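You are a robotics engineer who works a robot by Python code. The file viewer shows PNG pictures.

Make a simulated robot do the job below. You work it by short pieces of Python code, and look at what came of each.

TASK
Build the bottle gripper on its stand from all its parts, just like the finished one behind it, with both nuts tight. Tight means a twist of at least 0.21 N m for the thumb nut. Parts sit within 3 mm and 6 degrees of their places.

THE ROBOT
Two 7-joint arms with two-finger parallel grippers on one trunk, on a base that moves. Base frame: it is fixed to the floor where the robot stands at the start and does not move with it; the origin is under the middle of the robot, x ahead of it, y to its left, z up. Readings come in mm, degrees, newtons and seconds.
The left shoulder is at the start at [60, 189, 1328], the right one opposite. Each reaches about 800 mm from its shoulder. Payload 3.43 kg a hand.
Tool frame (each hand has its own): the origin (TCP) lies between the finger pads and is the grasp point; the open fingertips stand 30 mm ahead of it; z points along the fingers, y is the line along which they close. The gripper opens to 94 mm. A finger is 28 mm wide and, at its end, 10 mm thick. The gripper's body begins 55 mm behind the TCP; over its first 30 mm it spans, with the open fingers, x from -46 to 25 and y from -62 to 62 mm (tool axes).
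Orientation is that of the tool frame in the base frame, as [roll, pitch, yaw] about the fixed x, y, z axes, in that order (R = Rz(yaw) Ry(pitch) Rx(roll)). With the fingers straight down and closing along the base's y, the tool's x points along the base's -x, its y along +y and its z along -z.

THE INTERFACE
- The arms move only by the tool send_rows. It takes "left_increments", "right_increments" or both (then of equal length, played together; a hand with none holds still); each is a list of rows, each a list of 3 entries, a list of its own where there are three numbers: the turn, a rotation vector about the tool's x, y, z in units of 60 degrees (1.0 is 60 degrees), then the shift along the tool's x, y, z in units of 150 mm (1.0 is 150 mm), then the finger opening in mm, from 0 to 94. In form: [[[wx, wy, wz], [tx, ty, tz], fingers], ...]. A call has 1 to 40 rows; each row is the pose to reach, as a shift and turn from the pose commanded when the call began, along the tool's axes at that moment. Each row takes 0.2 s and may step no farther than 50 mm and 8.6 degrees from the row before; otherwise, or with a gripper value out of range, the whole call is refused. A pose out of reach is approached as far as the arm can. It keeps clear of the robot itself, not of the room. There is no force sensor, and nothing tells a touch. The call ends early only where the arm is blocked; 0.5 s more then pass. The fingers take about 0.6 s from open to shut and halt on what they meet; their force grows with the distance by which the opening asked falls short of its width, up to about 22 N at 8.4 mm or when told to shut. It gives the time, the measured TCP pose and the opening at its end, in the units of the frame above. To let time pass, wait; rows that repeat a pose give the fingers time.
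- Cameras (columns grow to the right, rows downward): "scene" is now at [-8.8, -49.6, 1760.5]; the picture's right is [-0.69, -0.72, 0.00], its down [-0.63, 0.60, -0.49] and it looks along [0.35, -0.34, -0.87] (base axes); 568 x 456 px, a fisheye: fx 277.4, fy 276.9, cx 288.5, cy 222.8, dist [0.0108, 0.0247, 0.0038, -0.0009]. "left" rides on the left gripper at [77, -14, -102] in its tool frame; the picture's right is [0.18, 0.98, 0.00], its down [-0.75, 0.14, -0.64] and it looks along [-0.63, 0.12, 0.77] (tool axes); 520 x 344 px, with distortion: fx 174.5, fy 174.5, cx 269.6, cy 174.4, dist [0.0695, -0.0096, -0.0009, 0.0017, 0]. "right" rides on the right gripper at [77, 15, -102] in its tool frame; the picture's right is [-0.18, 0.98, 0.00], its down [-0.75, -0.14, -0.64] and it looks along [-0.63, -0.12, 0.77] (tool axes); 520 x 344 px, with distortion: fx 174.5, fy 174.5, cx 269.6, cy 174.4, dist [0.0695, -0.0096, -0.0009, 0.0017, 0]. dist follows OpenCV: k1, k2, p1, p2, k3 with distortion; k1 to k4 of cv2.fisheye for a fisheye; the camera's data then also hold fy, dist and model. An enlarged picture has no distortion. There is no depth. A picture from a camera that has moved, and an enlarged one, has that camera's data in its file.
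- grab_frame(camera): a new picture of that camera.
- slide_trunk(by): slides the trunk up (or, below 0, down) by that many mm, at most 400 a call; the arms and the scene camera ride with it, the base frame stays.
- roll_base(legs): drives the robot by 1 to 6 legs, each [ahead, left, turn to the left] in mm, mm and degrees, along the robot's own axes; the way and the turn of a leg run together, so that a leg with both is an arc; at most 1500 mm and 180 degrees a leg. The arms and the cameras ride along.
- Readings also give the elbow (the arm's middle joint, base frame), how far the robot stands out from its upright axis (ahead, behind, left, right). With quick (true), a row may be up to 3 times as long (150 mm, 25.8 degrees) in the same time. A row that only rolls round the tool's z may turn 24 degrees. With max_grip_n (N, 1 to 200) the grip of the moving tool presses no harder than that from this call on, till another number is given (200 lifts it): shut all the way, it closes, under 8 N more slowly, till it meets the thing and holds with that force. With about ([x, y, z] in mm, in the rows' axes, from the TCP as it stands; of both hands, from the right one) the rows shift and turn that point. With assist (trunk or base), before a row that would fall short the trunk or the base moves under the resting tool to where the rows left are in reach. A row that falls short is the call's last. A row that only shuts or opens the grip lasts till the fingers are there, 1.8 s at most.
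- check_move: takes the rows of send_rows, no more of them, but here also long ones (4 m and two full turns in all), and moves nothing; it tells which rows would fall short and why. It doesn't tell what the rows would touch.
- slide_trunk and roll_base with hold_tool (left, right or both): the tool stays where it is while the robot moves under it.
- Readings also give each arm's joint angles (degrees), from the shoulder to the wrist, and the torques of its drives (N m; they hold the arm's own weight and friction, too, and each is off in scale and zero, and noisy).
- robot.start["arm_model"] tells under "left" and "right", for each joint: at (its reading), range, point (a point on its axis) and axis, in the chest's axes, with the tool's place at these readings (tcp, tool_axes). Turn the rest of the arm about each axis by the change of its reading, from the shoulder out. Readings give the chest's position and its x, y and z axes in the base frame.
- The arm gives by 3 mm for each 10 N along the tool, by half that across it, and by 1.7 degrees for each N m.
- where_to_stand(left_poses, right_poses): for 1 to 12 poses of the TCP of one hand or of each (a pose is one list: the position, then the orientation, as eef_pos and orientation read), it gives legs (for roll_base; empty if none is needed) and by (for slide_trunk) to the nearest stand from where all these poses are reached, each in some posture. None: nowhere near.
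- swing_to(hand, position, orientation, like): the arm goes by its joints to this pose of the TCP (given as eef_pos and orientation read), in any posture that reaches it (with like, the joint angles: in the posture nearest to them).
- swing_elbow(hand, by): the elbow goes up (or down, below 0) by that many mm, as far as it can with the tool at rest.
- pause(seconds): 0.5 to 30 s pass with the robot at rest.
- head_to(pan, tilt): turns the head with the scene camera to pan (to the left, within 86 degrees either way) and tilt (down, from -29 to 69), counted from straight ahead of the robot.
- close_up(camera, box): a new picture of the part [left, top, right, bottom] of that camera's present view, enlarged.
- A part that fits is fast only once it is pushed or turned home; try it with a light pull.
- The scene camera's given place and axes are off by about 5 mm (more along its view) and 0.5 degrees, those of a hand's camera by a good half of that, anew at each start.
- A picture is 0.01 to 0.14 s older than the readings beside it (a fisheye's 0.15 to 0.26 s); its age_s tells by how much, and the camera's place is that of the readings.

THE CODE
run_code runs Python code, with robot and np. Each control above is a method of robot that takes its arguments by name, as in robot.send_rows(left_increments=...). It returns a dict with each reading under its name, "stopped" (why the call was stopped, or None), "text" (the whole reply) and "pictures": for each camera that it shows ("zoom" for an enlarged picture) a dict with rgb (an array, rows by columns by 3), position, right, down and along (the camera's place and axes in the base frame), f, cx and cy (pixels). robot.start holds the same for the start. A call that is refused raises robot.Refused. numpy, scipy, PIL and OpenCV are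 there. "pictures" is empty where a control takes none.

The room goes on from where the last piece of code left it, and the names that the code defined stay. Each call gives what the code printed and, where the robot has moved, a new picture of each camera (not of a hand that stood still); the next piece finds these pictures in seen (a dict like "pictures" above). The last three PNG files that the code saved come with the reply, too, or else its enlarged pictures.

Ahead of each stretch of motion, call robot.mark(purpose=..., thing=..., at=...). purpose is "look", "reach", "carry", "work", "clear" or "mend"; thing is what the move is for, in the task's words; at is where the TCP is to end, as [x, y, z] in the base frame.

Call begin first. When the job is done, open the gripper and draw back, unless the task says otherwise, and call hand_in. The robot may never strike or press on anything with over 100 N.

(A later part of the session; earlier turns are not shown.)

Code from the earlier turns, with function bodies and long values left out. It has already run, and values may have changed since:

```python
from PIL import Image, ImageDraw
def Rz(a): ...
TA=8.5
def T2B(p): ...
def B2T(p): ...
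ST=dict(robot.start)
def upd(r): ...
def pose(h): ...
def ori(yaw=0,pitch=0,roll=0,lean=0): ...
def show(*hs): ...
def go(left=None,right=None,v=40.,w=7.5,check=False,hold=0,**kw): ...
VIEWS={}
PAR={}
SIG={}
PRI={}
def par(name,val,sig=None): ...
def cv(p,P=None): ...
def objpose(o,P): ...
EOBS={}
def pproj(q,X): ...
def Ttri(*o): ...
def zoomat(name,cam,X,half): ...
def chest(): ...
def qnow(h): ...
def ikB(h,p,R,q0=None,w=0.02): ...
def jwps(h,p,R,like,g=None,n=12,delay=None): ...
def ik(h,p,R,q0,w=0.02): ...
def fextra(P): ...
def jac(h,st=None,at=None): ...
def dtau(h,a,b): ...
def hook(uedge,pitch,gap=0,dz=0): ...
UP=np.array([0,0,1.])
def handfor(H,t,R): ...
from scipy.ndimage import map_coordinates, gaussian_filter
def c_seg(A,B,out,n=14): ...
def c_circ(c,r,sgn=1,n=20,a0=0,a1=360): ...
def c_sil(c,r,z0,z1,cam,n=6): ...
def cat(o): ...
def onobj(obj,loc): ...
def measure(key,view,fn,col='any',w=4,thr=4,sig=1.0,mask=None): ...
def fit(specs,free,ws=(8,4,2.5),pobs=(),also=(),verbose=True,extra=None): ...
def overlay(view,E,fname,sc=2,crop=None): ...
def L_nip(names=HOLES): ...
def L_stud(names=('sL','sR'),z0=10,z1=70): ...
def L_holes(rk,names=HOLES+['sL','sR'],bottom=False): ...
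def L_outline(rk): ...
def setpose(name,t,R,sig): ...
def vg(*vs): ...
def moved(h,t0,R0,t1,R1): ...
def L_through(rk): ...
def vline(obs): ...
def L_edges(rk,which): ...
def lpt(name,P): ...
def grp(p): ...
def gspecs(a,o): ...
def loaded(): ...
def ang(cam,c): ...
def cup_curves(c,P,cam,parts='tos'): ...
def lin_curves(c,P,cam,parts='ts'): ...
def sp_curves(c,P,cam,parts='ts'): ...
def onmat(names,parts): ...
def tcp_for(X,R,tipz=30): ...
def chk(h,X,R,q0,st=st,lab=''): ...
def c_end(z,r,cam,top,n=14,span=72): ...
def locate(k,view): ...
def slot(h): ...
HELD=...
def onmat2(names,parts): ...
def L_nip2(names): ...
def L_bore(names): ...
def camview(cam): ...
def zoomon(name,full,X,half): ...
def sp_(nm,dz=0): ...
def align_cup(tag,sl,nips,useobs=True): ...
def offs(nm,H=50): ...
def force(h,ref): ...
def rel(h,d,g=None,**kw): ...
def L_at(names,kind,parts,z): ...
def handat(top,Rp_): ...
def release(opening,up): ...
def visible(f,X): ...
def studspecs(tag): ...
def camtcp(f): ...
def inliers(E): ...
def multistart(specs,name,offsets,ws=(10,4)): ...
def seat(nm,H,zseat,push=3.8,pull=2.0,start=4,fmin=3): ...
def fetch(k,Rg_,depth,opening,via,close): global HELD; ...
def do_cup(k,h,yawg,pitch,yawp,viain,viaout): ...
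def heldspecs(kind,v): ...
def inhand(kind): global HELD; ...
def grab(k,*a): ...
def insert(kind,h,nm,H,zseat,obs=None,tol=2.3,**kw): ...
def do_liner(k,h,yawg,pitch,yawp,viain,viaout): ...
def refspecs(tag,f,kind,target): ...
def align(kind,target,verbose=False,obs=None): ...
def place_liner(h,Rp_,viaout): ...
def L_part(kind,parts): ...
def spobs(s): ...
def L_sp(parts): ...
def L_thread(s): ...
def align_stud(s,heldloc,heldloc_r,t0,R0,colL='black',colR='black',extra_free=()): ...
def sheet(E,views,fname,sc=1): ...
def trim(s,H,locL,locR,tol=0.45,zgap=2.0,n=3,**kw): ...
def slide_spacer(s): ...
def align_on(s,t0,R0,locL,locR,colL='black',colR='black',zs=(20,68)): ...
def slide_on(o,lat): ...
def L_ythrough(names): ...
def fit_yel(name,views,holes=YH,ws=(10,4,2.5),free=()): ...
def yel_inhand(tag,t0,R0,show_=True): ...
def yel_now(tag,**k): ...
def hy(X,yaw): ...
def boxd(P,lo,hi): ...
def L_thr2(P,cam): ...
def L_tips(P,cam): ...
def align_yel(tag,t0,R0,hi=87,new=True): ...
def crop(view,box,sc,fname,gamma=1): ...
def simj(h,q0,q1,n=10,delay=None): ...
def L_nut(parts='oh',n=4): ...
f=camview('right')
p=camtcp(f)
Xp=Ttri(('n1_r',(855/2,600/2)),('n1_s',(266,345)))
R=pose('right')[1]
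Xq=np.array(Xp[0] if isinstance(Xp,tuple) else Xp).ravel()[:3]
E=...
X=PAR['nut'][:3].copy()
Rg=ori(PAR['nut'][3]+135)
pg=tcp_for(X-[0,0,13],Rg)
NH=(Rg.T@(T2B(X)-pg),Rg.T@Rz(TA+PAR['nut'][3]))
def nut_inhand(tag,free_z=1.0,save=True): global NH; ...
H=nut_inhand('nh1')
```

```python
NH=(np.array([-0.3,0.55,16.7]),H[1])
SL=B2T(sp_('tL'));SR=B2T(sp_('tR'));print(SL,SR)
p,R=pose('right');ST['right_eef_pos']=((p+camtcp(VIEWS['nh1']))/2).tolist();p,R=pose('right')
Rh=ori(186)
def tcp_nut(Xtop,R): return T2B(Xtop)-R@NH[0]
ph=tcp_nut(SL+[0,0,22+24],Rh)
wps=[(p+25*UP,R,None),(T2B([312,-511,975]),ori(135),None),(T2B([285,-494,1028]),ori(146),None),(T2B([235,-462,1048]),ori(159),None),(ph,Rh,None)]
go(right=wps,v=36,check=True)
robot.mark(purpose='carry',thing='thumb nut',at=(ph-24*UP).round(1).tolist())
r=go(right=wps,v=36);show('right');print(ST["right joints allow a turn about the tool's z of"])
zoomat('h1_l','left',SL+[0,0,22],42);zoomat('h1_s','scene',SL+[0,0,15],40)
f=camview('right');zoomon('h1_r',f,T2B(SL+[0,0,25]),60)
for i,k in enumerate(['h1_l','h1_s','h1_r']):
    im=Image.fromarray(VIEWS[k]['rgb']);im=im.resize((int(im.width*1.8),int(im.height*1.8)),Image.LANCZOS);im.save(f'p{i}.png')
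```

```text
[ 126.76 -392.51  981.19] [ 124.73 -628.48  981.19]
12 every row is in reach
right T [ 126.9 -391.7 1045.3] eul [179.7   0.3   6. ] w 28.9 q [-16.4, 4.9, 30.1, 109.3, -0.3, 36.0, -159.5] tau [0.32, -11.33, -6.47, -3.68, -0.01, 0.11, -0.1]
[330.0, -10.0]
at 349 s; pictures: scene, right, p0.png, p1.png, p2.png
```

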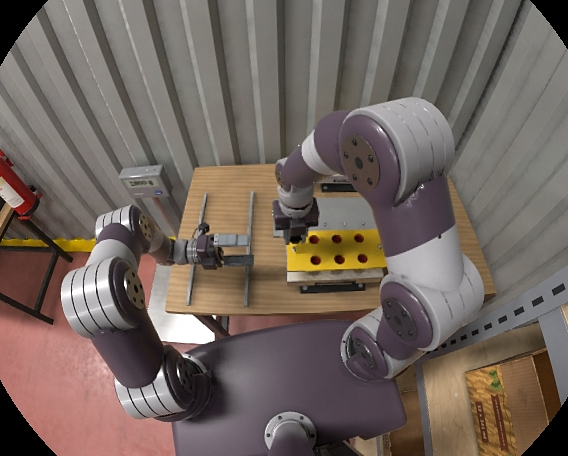

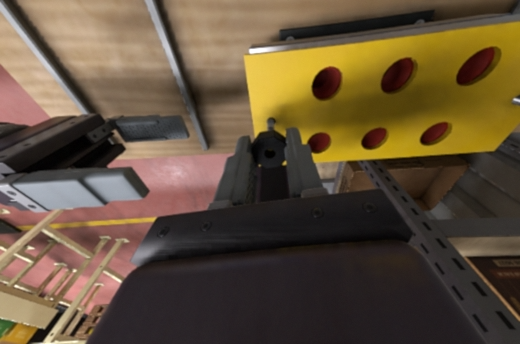

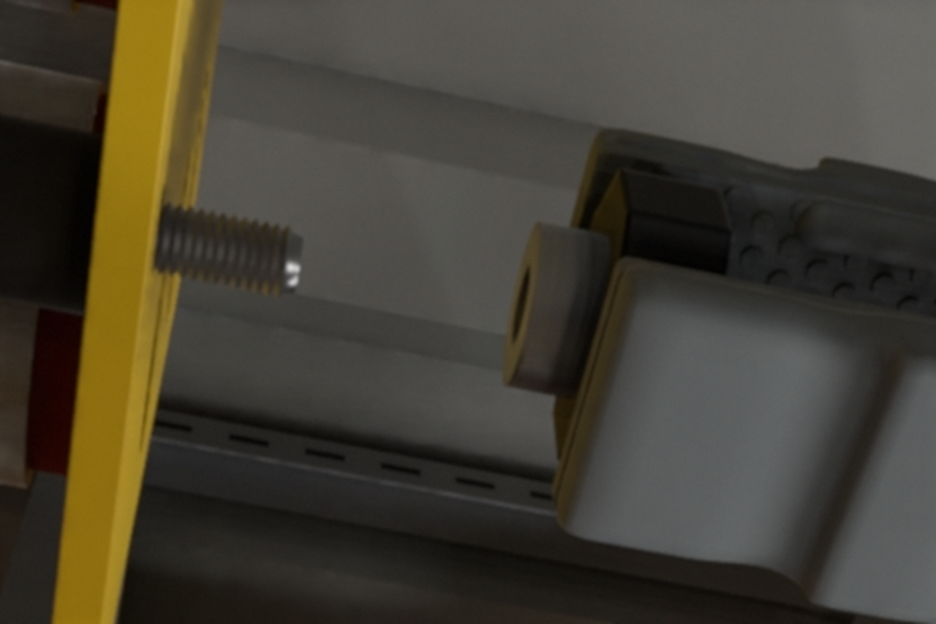

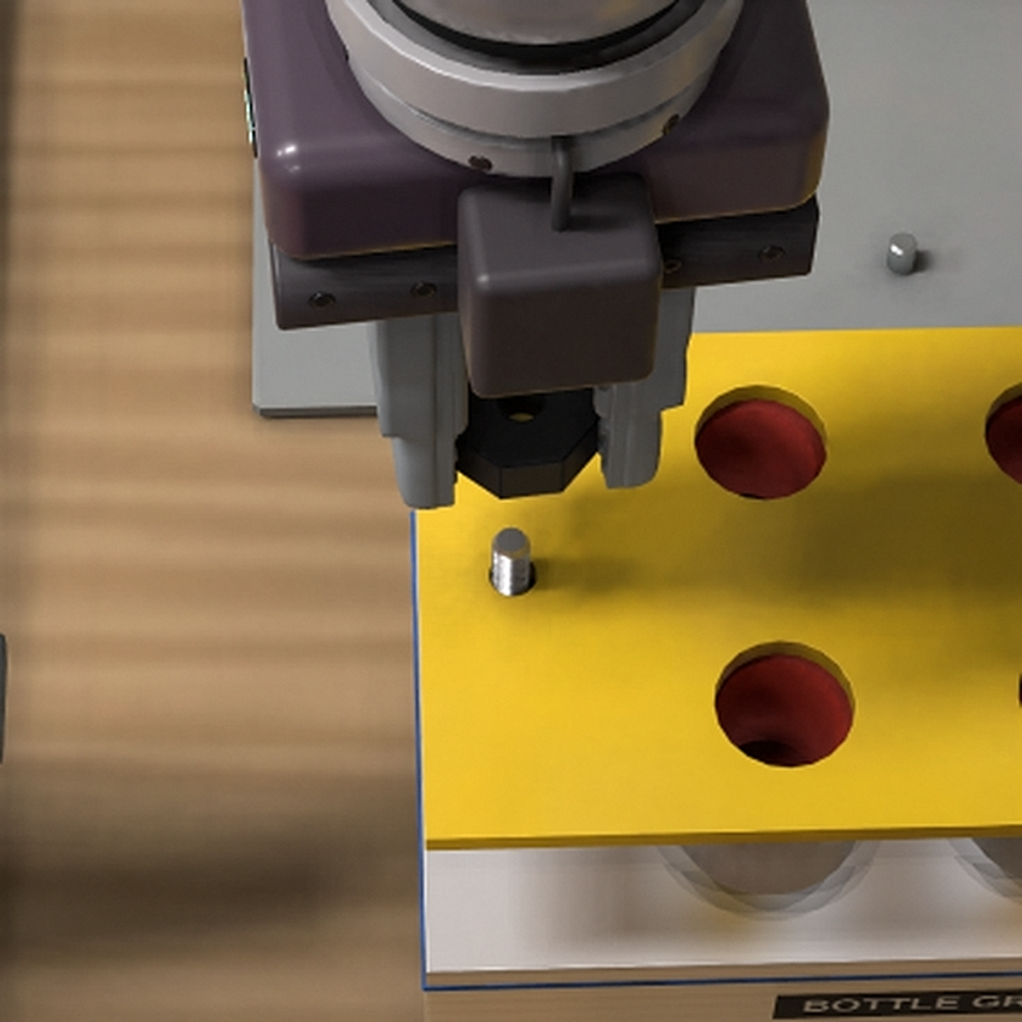

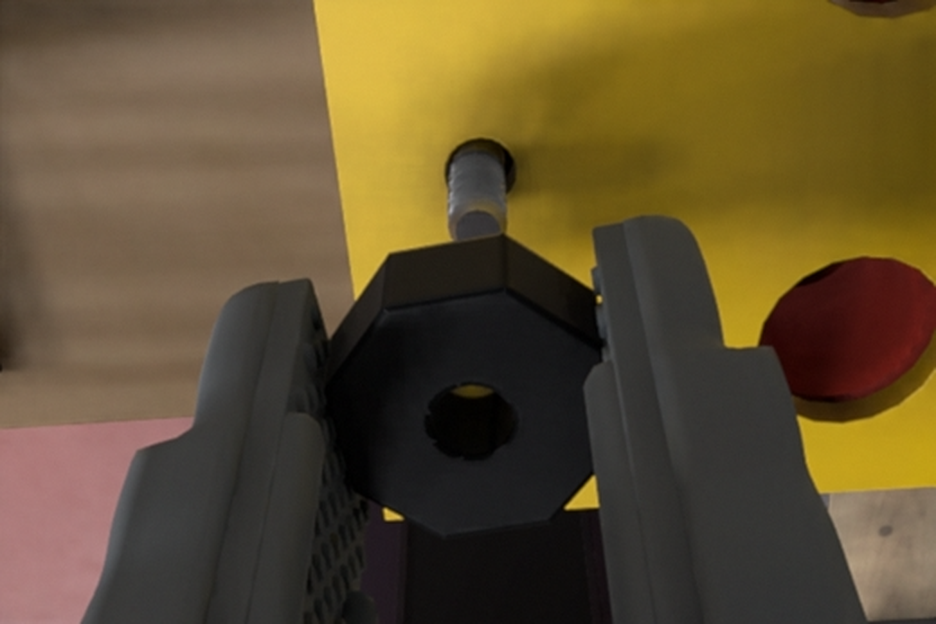

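```python
def L_st(parts):
    def loc(P,cam):
        o=[]
        if 's' in parts: o.append(c_sil([0,0,0],3.85,-13,-2.5,cam,8))
        az=np.degrees(np.arctan2(cam[1],cam[0]))
        if 'e' in parts:
            e=np.array([-np.sin(np.radians(az)),np.cos(np.radians(az)),0]);o.append(c_seg(-2.2*e,2.2*e,[0,0,1],5))
        if 'f' in parts: o.append(c_circ([0,0,0],3.3,1,6,az+120,az+240))
        return cat(o)
    return loc
def L_col(parts):
    def loc(P,cam):
        a,h,rh,rc,H=P['nutd'];o=[];az=np.degrees(np.arctan2(cam[1],cam[0]))
        if 's' in parts: o.append(c_sil([0,0,0],rc,-H+.8,-H+5.5,cam,6))
        if 'b' in parts:
            if cam[2]<-H: o.append(c_circ([0,0,-H],rc,1,12,az+105,az+255))
            else: o.append(c_circ([0,0,-H],rc,1,12,az-75,az+75))
        return cat(o)
    return loc
def L_nutside(P,cam):
    "lower edges of the head's faces that look at the camera"
    a,h,rh,rc,H=P['nutd'];Rr=a/np.cos(np.pi/8);o=[]
    for k in (7,0,1,3,4,5):
        t=k*np.pi/4;nrm=np.array([np.cos(t),np.sin(t),0]);A=Rr*np.array([np.cos(t-np.pi/8),np.sin(t-np.pi/8),0]);B=Rr*np.array([np.cos(t+np.pi/8),np.sin(t+np.pi/8),0])
        A,B=A+.12*(B-A),B-.12*(B-A);dz=np.array([0,0,-h if nrm[0]*cam[0]>0 else 0])
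        o.append(c_seg(A+dz,B+dz,nrm,5))
    return cat(o)
def nut_align(tag,S,use='lsr',new=True,dims=False,tip=True):
    f=camview('right');R=pose('right')[1];p=camtcp(f);t=p+R@NH[0];Rn=R@np.diag([1,-1,-1.])
    Xn=B2T(t);mid=(Xn+S)/2
    if new:
        if 'l' in use: zoomat(tag+'_l','left',[S[0],S[1],mid[2]-6],44)
        if 's' in use: zoomat(tag+'_s','scene',[S[0],S[1],mid[2]-6],40)
        if 'r' in use: zoomon(tag+'_r',f,T2B([S[0],S[1],Xn[2]-15]),50)
    par('stud',list(S)+[0],1e-3);setpose('nuth',t,Rn,[2,2,2,1,.3,.3]);A=[];B=[];G=[]
    for c in use:
        v=tag+'_'+c;g=vg(v)[0];G.append(g)
        a=[(v,onobj('stud',L_st('s'+({'l':'e','s':'f','r':''}[c] if tip else ''))),'any','st',dict(thr=1))]
        multistart(a,g,[(0,0,0),(1,0,0),(-1,0,0),(0,1,0),(0,-1,0)],ws=(8,4));A+=a
        if c=='l': B.append((v,onobj('nuth',L_col('sb' if tip else 's')),'any','co',dict(thr=.8)))
        if c=='s': B.append((v,onobj('nuth',L_nutside),'brass' if False else 'any','ns',dict(thr=12)))
        if c=='r': B+=[(v,onobj('nuth',L_nutside),'any','ns',dict(thr=5)),(v,onobj('nuth',L_nut('h')),'any','nh',dict(thr=1))]
    n=multistart(B,'nuth',[(0,0,0),(1,0,0),(-1,0,0),(0,1,0),(0,-1,0),(0,0,1.2),(0,0,-1.2)],ws=(9,4))
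    E=fit(A+B,['nuth']+G+(['nutd'] if dims else []),ws=(6,3,2.5),verbose=dims)
    t,Rn=objpose('nuth',PAR);o=B2T(t+Rn@[0,0,-PAR['nutd'][4]])-S
    print('nut',PAR['nuth'],'n',n,'collar-tip',o,[PAR[g][:3].round(1) for g in G])
    for i,c in enumerate(use): overlay(tag+'_'+c,E,f'o{i}.png',2)
    for k in [k for k in EOBS if k[0].startswith(tag)]: del EOBS[k]
    return o
PAR['nutd'][3:]=[9,22];PRI['nutd']=PAR['nutd'].copy();SIG['nutd']=np.array([.05,.3,.1,1,1])
o=nut_align('h2',SL,dims=True)
```

```text
nuth [ 127.18 -391.36 1028.86    6.15    0.36   -0.43] +- [0.15 0.11 0.53 0.68 0.28 0.29]
nutd [14.78 11.79  4.93  8.97 20.94] +- [0.05 0.23 0.06 0.07 0.55]
rms [] [('h2_l', 13, 0.3), ('h2_s', 22, 0.16), ('h2_r', 16, 0.51), ('h2_l', 22, 0.43), ('h2_s', 5, 1.41), ('h2_r', 22, 0.28), ('h2_r', 10, 0.67)]
nut [ 127.18 -391.36 1028.86    6.15    0.36   -0.43] n 25 collar-tip [ 0.3   0.98 26.73] [array([-1.5,  0.7,  0.4]), array([-0.1, -0.1, -0. ]), array([-1.1, -0.5, -1.6])]
at 349 s; pictures: o0.png, o1.png, o2.png
```

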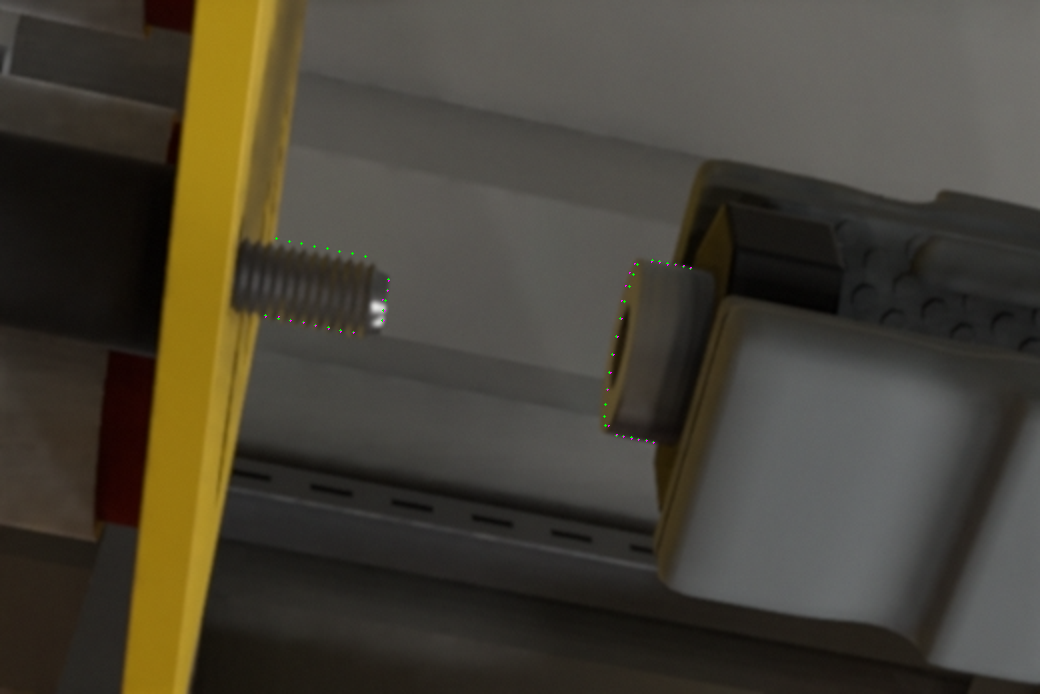

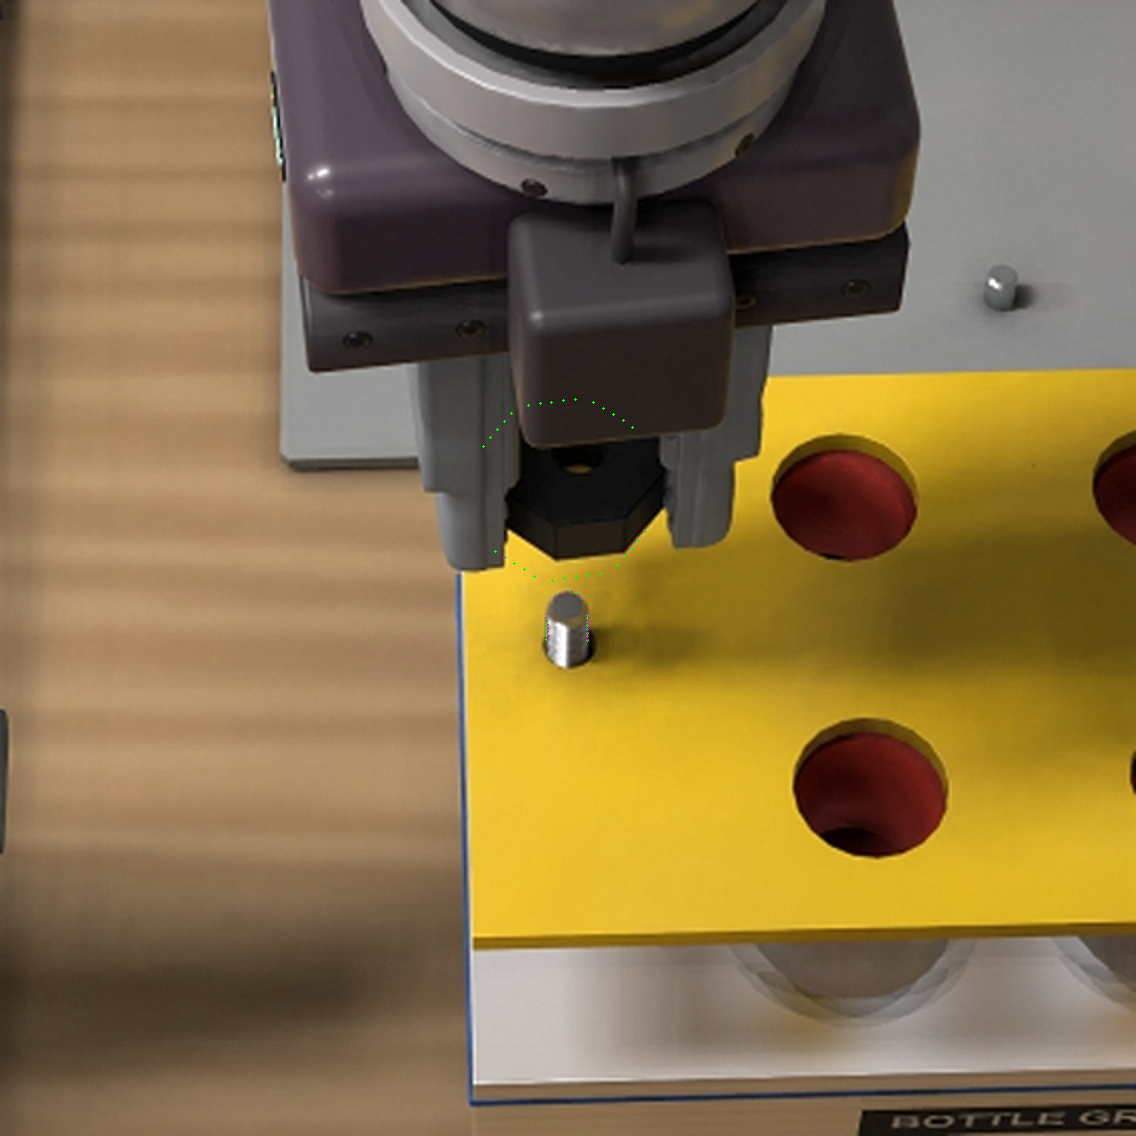

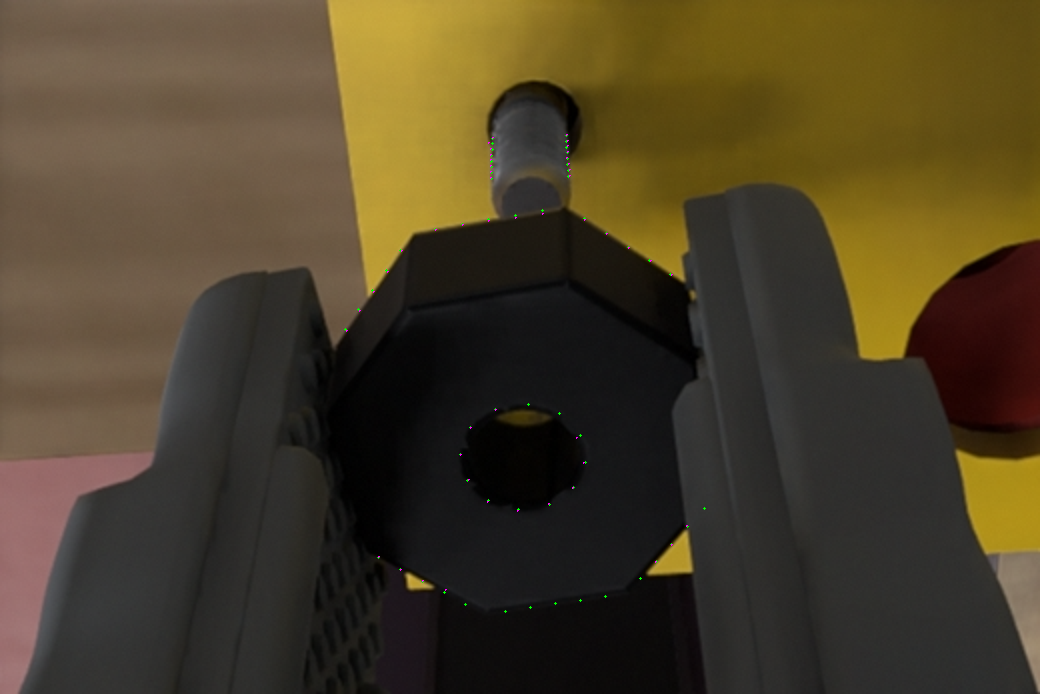

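```python
for k in('h2_l','h2_s','h2_r'): print(k,VIEWS[k].get('age_s'),grp(VIEWS[k]),PAR[grp(VIEWS[k])],SIG[grp(VIEWS[k])])
v='c_sz';g=vg(v)[0];par('stud',list(SL)+[0],1e-3);par('stud2',list(SR)+[0],1e-3)
par('yelF',[125.9,-510.6,965.3,-0.55],[2,2,.3,.5])
A=[(v,onobj(s,L_st('sf')),'any',s,dict(thr=2)) for s in('stud','stud2')]
B=[(v,onobj('yelF',L_edges('r_yel',['Nb','Ft','Lt','Rt'])),'brass','o',dict(thr=6)),(v,onobj('yelF',L_ythrough(['hNL','hFL','hNM','hFM','hNR'])),'brass','h',dict(thr=6))]
multistart(A,g,[(0,0,0),(1,0,0),(-1,0,0),(0,1,0),(0,-1,0)],ws=(6,3))
E=fit(A+B,['yelF',g],ws=(5,3,2.5));overlay(v,E,'o1.png',2);print(PAR[g])
for k in [k for k in EOBS if k[0]==v]: del EOBS[k]
```

```text
h2_l 0.025 g_left_349.20 [-1.46  0.72  0.39 -0.04 -0.08 -0.02] [0.8  0.8  0.8  0.09 0.09 0.09]
h2_s 0.248 g_scene_349.20 [-0.09 -0.1  -0.01  0.02 -0.04  0.02] [0.8  0.8  0.8  0.09 0.09 0.09]
h2_r 0.037 g_right_349.20 [-1.12 -0.5  -1.59  0.02 -0.04 -0.01] [0.8  0.8  0.8  0.09 0.09 0.09]
yelF [ 125.82 -510.72  965.66   -0.62] +- [0.29 0.17 0.28 0.09]
rms [] [('c_sz', 22, 0.19), ('c_sz', 22, 1.1), ('c_sz', 97, 0.4), ('c_sz', 76, 0.21)]
[-0.14 -0.53  1.69 -0.02 -0.04  0.02]
at 349 s; pictures: o1.png
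```

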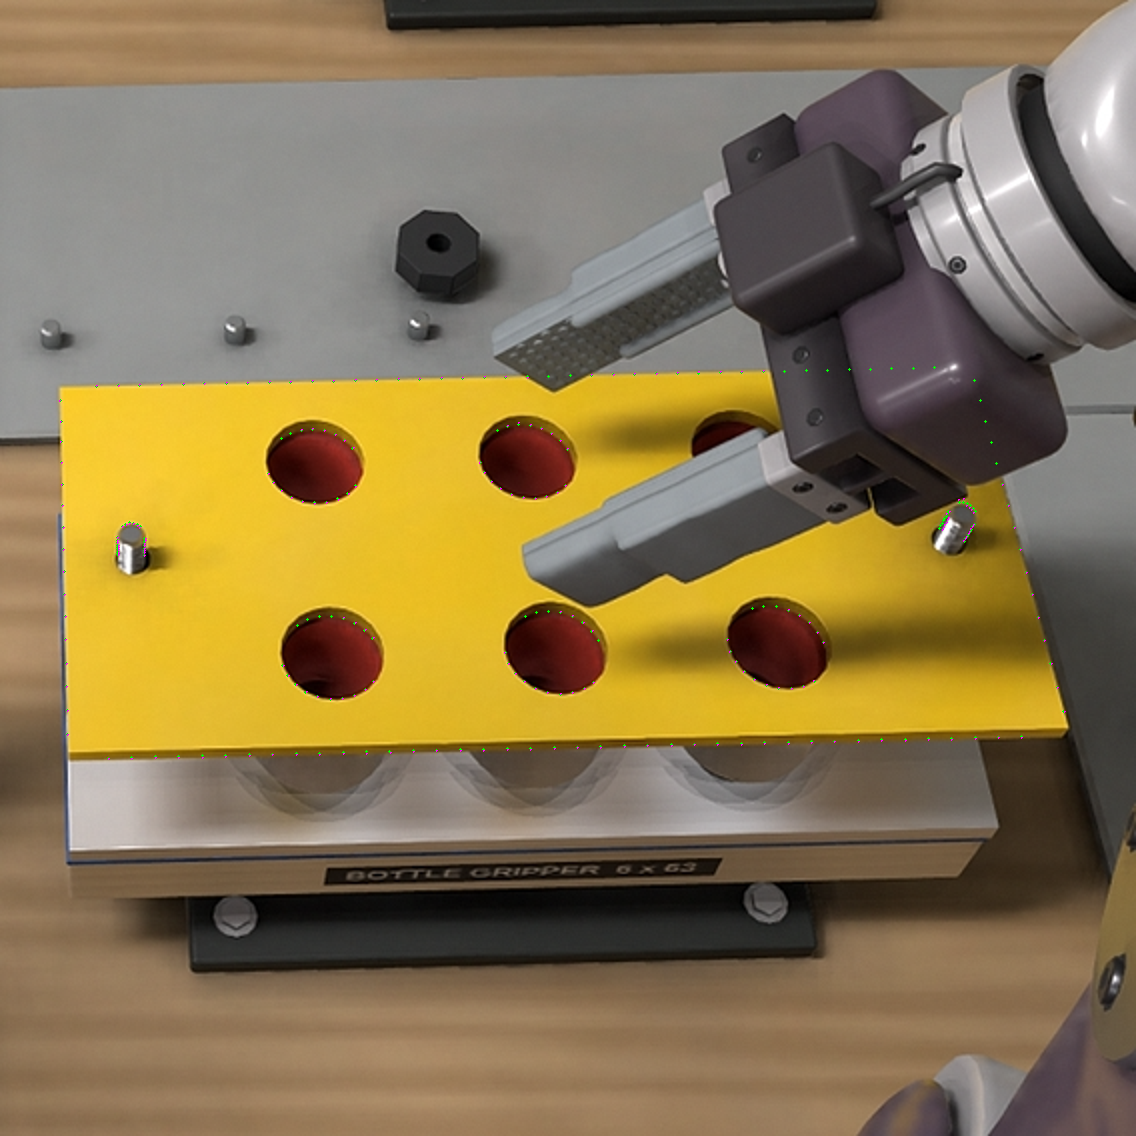

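```python
SIG['nutd'][:]=1e-3;PRI['nutd']=PAR['nutd'].copy()
p,R=pose('right');ST['right_eef_pos']=((p+camtcp(VIEWS['h2_r']))/2).tolist();p,R=pose('right')
print(B2T(p))
Rh=ori(186)
go(right=[(p+Rz(TA)@np.array([-0.3,-1.0,-24.]),Rh,None)],v=8,hold=1);show('right')
def nut_low(tag,S,use='lsr',tip=True,showv='lsr'):
    f=camview('right');R=pose('right')[1];p=camtcp(f);t=p+R@NH[0];Rn=R@np.diag([1,-1,-1.]);Xn=B2T(t)
    side='L' if S[1]>-500 else 'R';sg=1 if side=='L' else -1
    if 'l' in use: zoomat(tag+'_l','left',[S[0],S[1],S[2]+2],40)
    if 's' in use: zoomat(tag+'_s','scene',[S[0],S[1]-25*sg,S[2]],45)
    if 'r' in use: zoomon(tag+'_r',f,T2B([S[0],S[1],Xn[2]-15]),100)
    par('stud',list(S)+[0],1e-3);setpose('nuth',t,Rn,[2,2,2,1,.3,.3]);A=[];B=[];G=[]
    for c in use:
        v=tag+'_'+c;g=vg(v)[0];G.append(g)
        if c=='l': a=[(v,onobj('stud',L_st('se' if tip else 's')),'any','st',dict(thr=1))]
        else: a=[(v,onobj('yelF',L_outline('r_yel')),'brass','yo',dict(thr=5)),(v,onobj('yelF',L_ythrough(['hN'+side,'hF'+side,'hNM','hFM'])),'brass','yh',dict(thr=5))]
        multistart(a,g,[(0,0,0),(1,0,0),(-1,0,0),(0,1,0),(0,-1,0)],ws=(6,3));A+=a
        if c=='l': B.append((v,onobj('nuth',L_col('sb' if tip else 's')),'any','co',dict(thr=.8)))
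        if c=='s': B.append((v,onobj('nuth',L_nutside),'any','ns',dict(thr=14)))
        if c=='r': B+=[(v,onobj('nuth',L_nutside),'any','ns',dict(thr=8)),(v,onobj('nuth',L_nut('h')),'any','nh',dict(thr=1,sig=2))]
    n=multistart(B,'nuth',[(0,0,0),(1,0,0),(-1,0,0),(0,1,0),(0,-1,0),(0,0,1.2),(0,0,-1.2)],ws=(6,3))
    E=fit(A+B,['nuth']+G,ws=(4,2.5),verbose=True)
    t,Rn=objpose('nuth',PAR);o=B2T(t+Rn@[0,0,-PAR['nutd'][4]])-S
    print('n',n,'collar-tip',o,[PAR[g][:3].round(1) for g in G],'camtcp',B2T(p))
    for i,c in enumerate(use):
        if c in showv: overlay(tag+'_'+c,E,f'o{i}.png',2)
    for k in [k for k in EOBS if k[0].startswith(tag)]: del EOBS[k]
    return o
o=nut_low('h3',SL)
```

```text
[ 126.26 -391.62 1044.66]
right T [ 127.4 -393.3 1019.9] eul [180.   -0.1   6. ] w 28.9 q [-16.1, 6.9, 32.5, 109.4, 0.2, 31.0, -160.1] tau [-0.2, -12.72, -6.37, -2.98, -0.03, 0.06, -0.12]
nuth [ 127.67 -392.17 1003.93    5.97   -0.24   -0.08] +- [0.11 0.14 0.24 0.82 0.28 0.29]
rms [] [('h3_l', 14, 0.25), ('h3_s', 34, 0.71), ('h3_s', 70, 0.2), ('h3_r', 19, 0.23), ('h3_r', 22, 0.52), ('h3_l', 10, 0.14), ('h3_s', 12, 0.14), ('h3_r', 25, 0.44), ('h3_r', 12, 0.34)]
n 40 collar-tip [1.   0.32 1.8 ] [array([0.6, 0.6, 0.1]), array([ 0. , -0.3,  1.5]), array([-1. ,  0. ,  0.1])] camtcp [ 127.2  -392.83 1019.87]
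at 351 s; pictures: scene, right, o0.png, o1.png, o2.png
```

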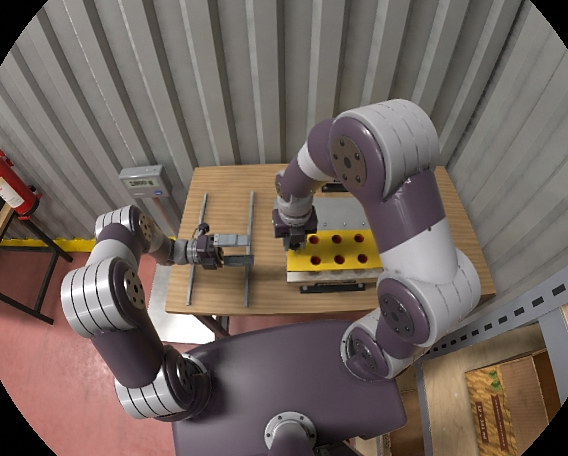

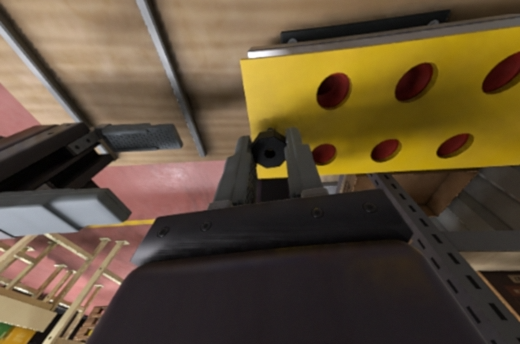

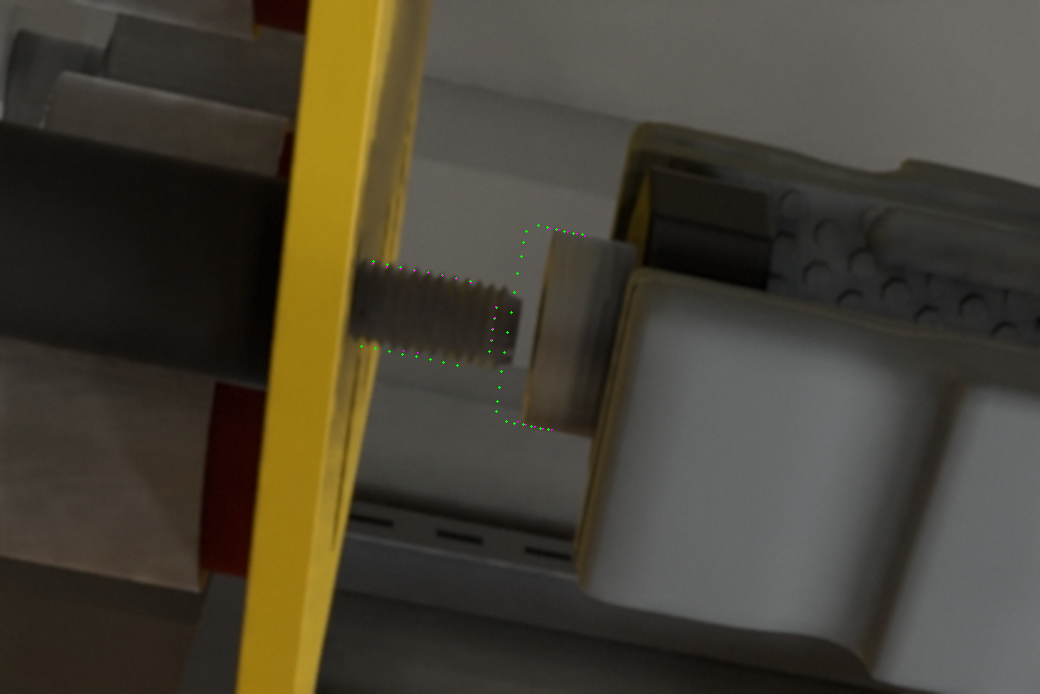

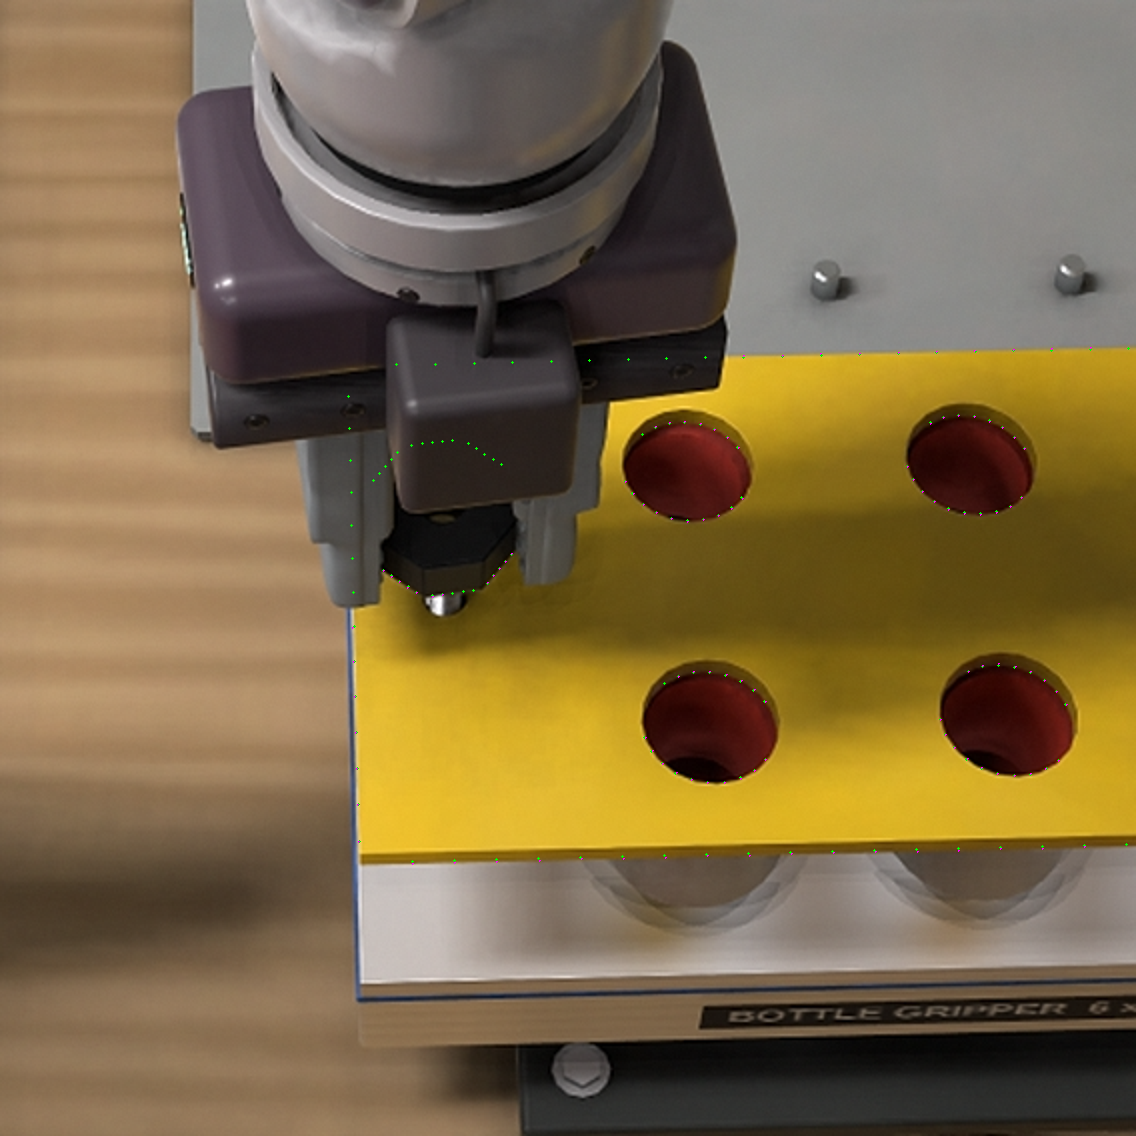

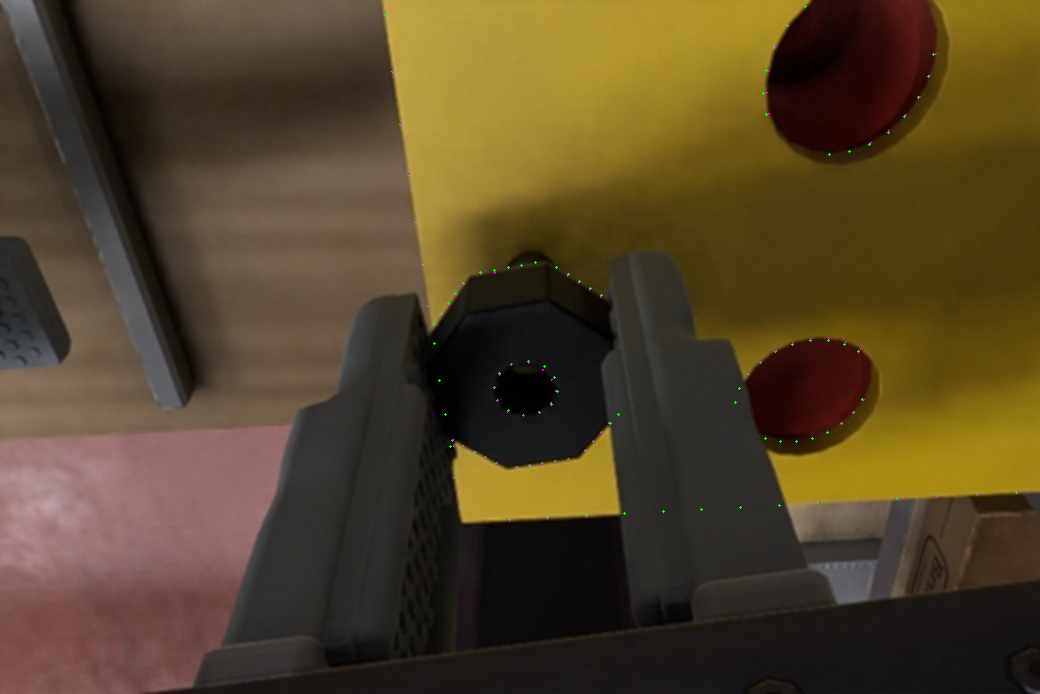

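```python
ref=dict(ST);ref0=dict(ST)
rel('right',[[-0.65,-0.25,-0.8],[-0.65,-0.25,-4.3]],v=1.5,hold=1);show('right');print('F',force('right',ref).round(1),B2T(camtcp(camview('right'))))
def lz(tag,S,half=34,dz=4,sc=1.8):
    zoomat(tag,'left',[S[0],S[1],S[2]+dz],half);im=Image.fromarray(VIEWS[tag]['rgb']);im=im.resize((int(im.width*sc),int(im.height*sc)),Image.LANCZOS);im.save('p0.png')
lz('e1',SL)
```

```text
right T [ 125.7 -392.3 1015.8] eul [-179.9   -0.1    6. ] w 28.9 q [-16.1, 7.2, 33.0, 109.4, 0.2, 30.2, -160.1] tau [-0.8, -11.99, -6.08, -3.06, -0.1, 0.01, -0.05]
F [-0.3 -0.3  1.6] [ 126.3  -391.81 1015.59]
at 352 s; pictures: scene, right, p0.png
```

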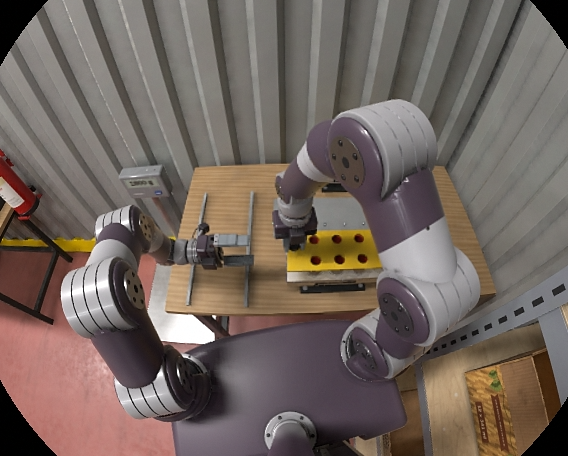

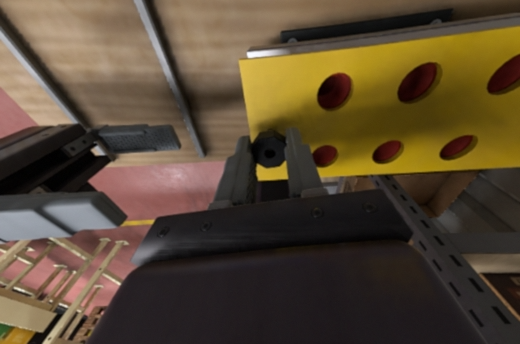

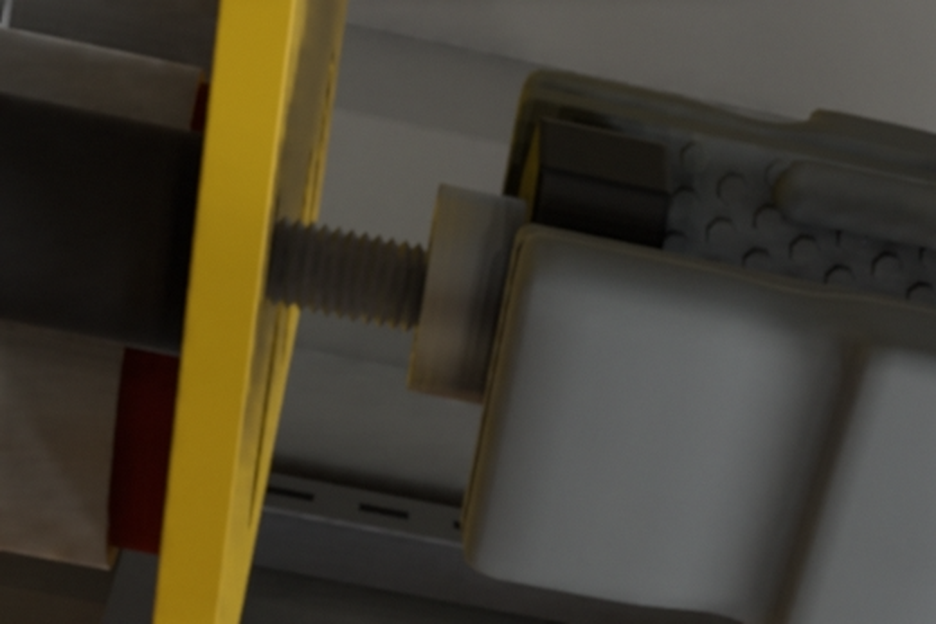

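```python
def gap(tag,S,save=True):
    "height of the collar's underside over the plate's top, from the left camera"
    zoomat(tag,'left',[S[0],S[1],S[2]-2],34 if S[1]>-500 else 22);q=cv(tag);I=q['rgb'].astype(float).mean(2)
    e=np.cross(UP,q['position']-T2B(S));e/=np.linalg.norm(e);zs=np.arange(955,1000,.1);out=[]
    for off in(-7.,-6.2,6.2,7.):
        uv=pproj(q,np.array([T2B([S[0],S[1],z])+off*e for z in zs]));out.append(map_coordinates(gaussian_filter(I,.7),[uv[:,1],uv[:,0]],order=1))
    if save:
        im=Image.fromarray(q['rgb']).resize((1040,694),Image.LANCZOS);d=ImageDraw.Draw(im)
        for z in np.arange(962,992,1.):
            a,b=(pproj(q,np.array([T2B([S[0],S[1],z])+k*e for k in(9.5,11.5 if z%5 else 14)]))+.5)*2;d.line([tuple(a),tuple(b)],fill=(0,255,0))
            if z%5==0: d.text(tuple(b),str(int(z)),fill=(255,255,255))
        im.save('p0.png')
    return zs,np.array(out)
rel('right',[0,0,-2.],v=1.2,hold=1);show('right');print('F',force('right',ref0).round(1),B2T(camtcp(camview('right'))))
zs,pr=gap('e2',SL)
```

```text
right T [ 125.5 -393.2 1013.2] eul [-179.9   -0.1    6. ] w 28.9 q [-16.1, 7.5, 33.3, 109.4, 0.2, 29.6, -160.2] tau [-0.13, -11.85, -6.14, -3.03, -0.04, 0.0, -0.09]
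F [-0.4 -0.1  1.7] [ 125.81 -393.05 1012.79]
at 353 s; pictures: scene, right, p0.png
```

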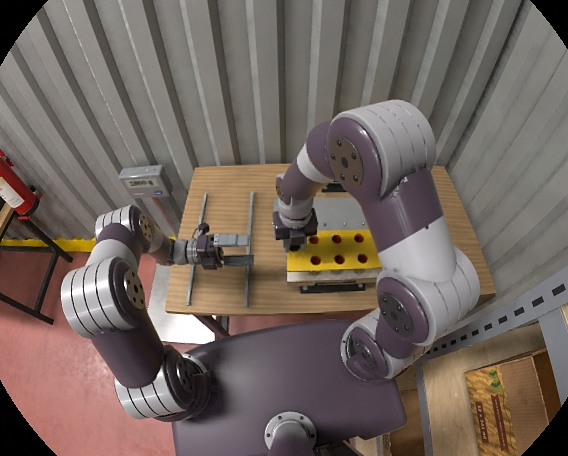

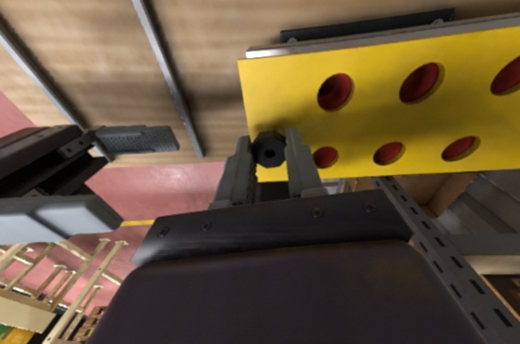

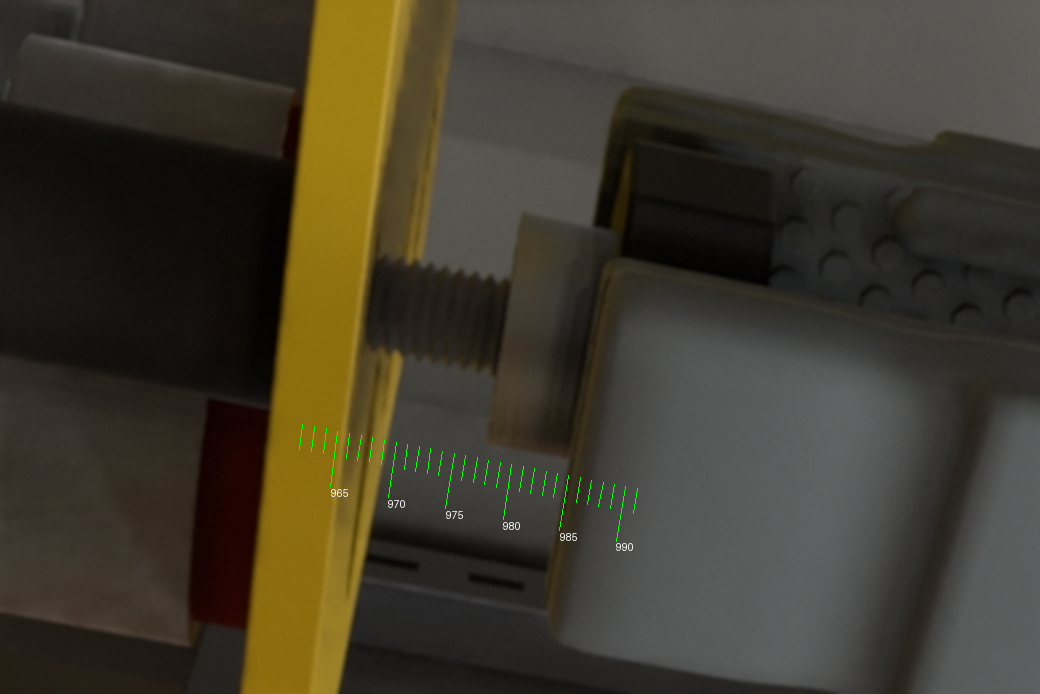

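```python
for i in range(3):
    rel('right',[0,0,-2.5],v=1.5,hold=1);F=force('right',ref0);print('F',F.round(1),B2T(pose('right')[0]).round(1),B2T(camtcp(camview('right'))),ST['right_joint torques'])
    if F[2]>4.0: break
zs,pr=gap('e3',SL)
```

```text
F [-0.3  0.1  1.3] [ 126.6 -392.8 1010.6] [ 126.58 -392.66 1011.09] [-0.27, -12.32, -6.2, -2.72, -0.08, -0.01, -0.08]
F [0.1 0.1 0.4] [ 125.8 -393.7 1008.8] [ 125.97 -391.97 1009.89] [-0.53, -12.79, -6.16, -2.73, -0.09, 0.06, -0.03]
F [ 0.3 -1.5  0.5] [ 124.7 -393.  1007.2] [ 125.51 -393.01 1006.49] [-0.99, -12.84, -6.33, -2.95, 0.08, -0.06, -0.06]
at 357 s; pictures: scene, right, p0.png
```

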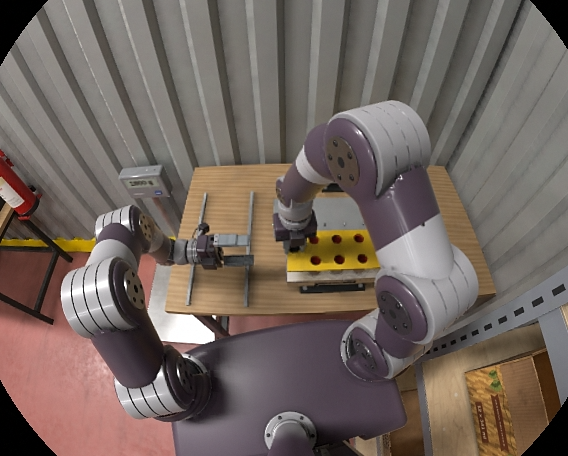

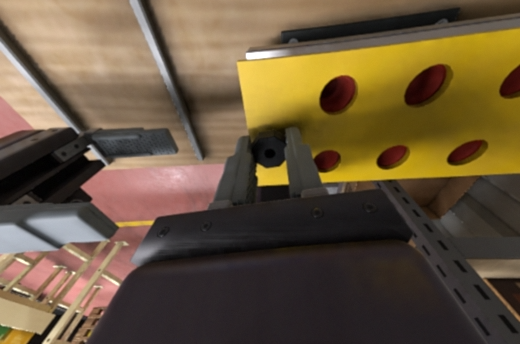

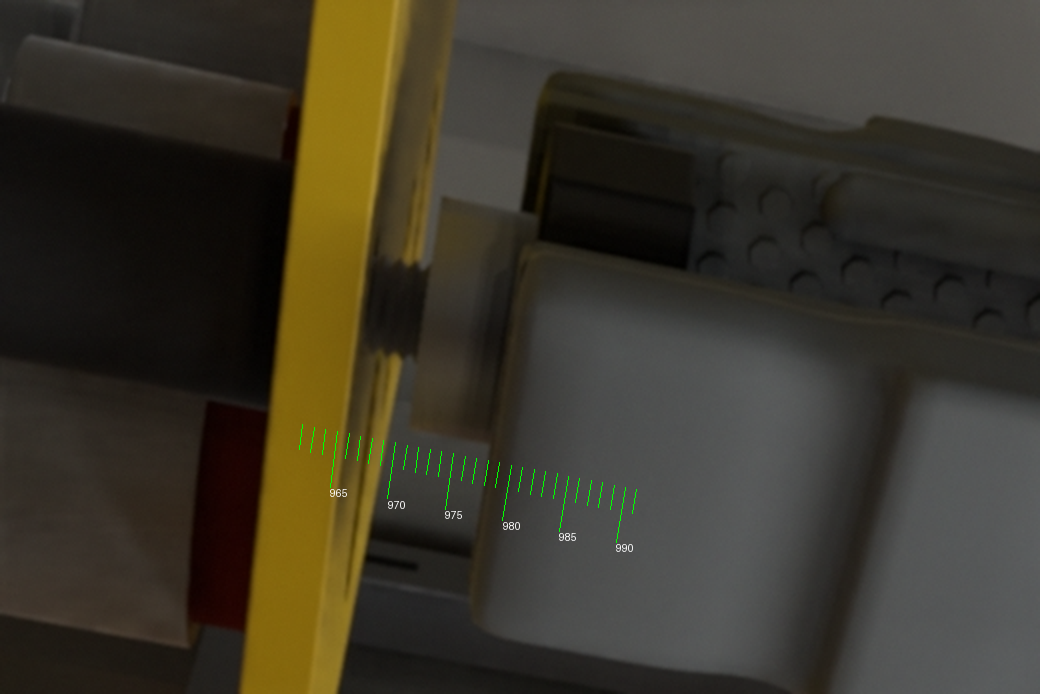

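```python
ref1=dict(ST)
rel('right',[0.3,0.2,-2.0],v=1.2,hold=1);F=force('right',ref0);print('F',F.round(1),B2T(pose('right')[0]).round(1),B2T(camtcp(camview('right'))),ST['right_joint torques'])
zs,pr=gap('e4',SL)
```

```text
F [-0.3 -2.2  6. ] [ 124.6 -393.  1007.2] [ 125.41 -392.99 1006.49] [-1.1, -10.43, -5.4, -2.63, 0.13, -0.2, -0.1]
at 358 s; pictures: scene, p0.png
```

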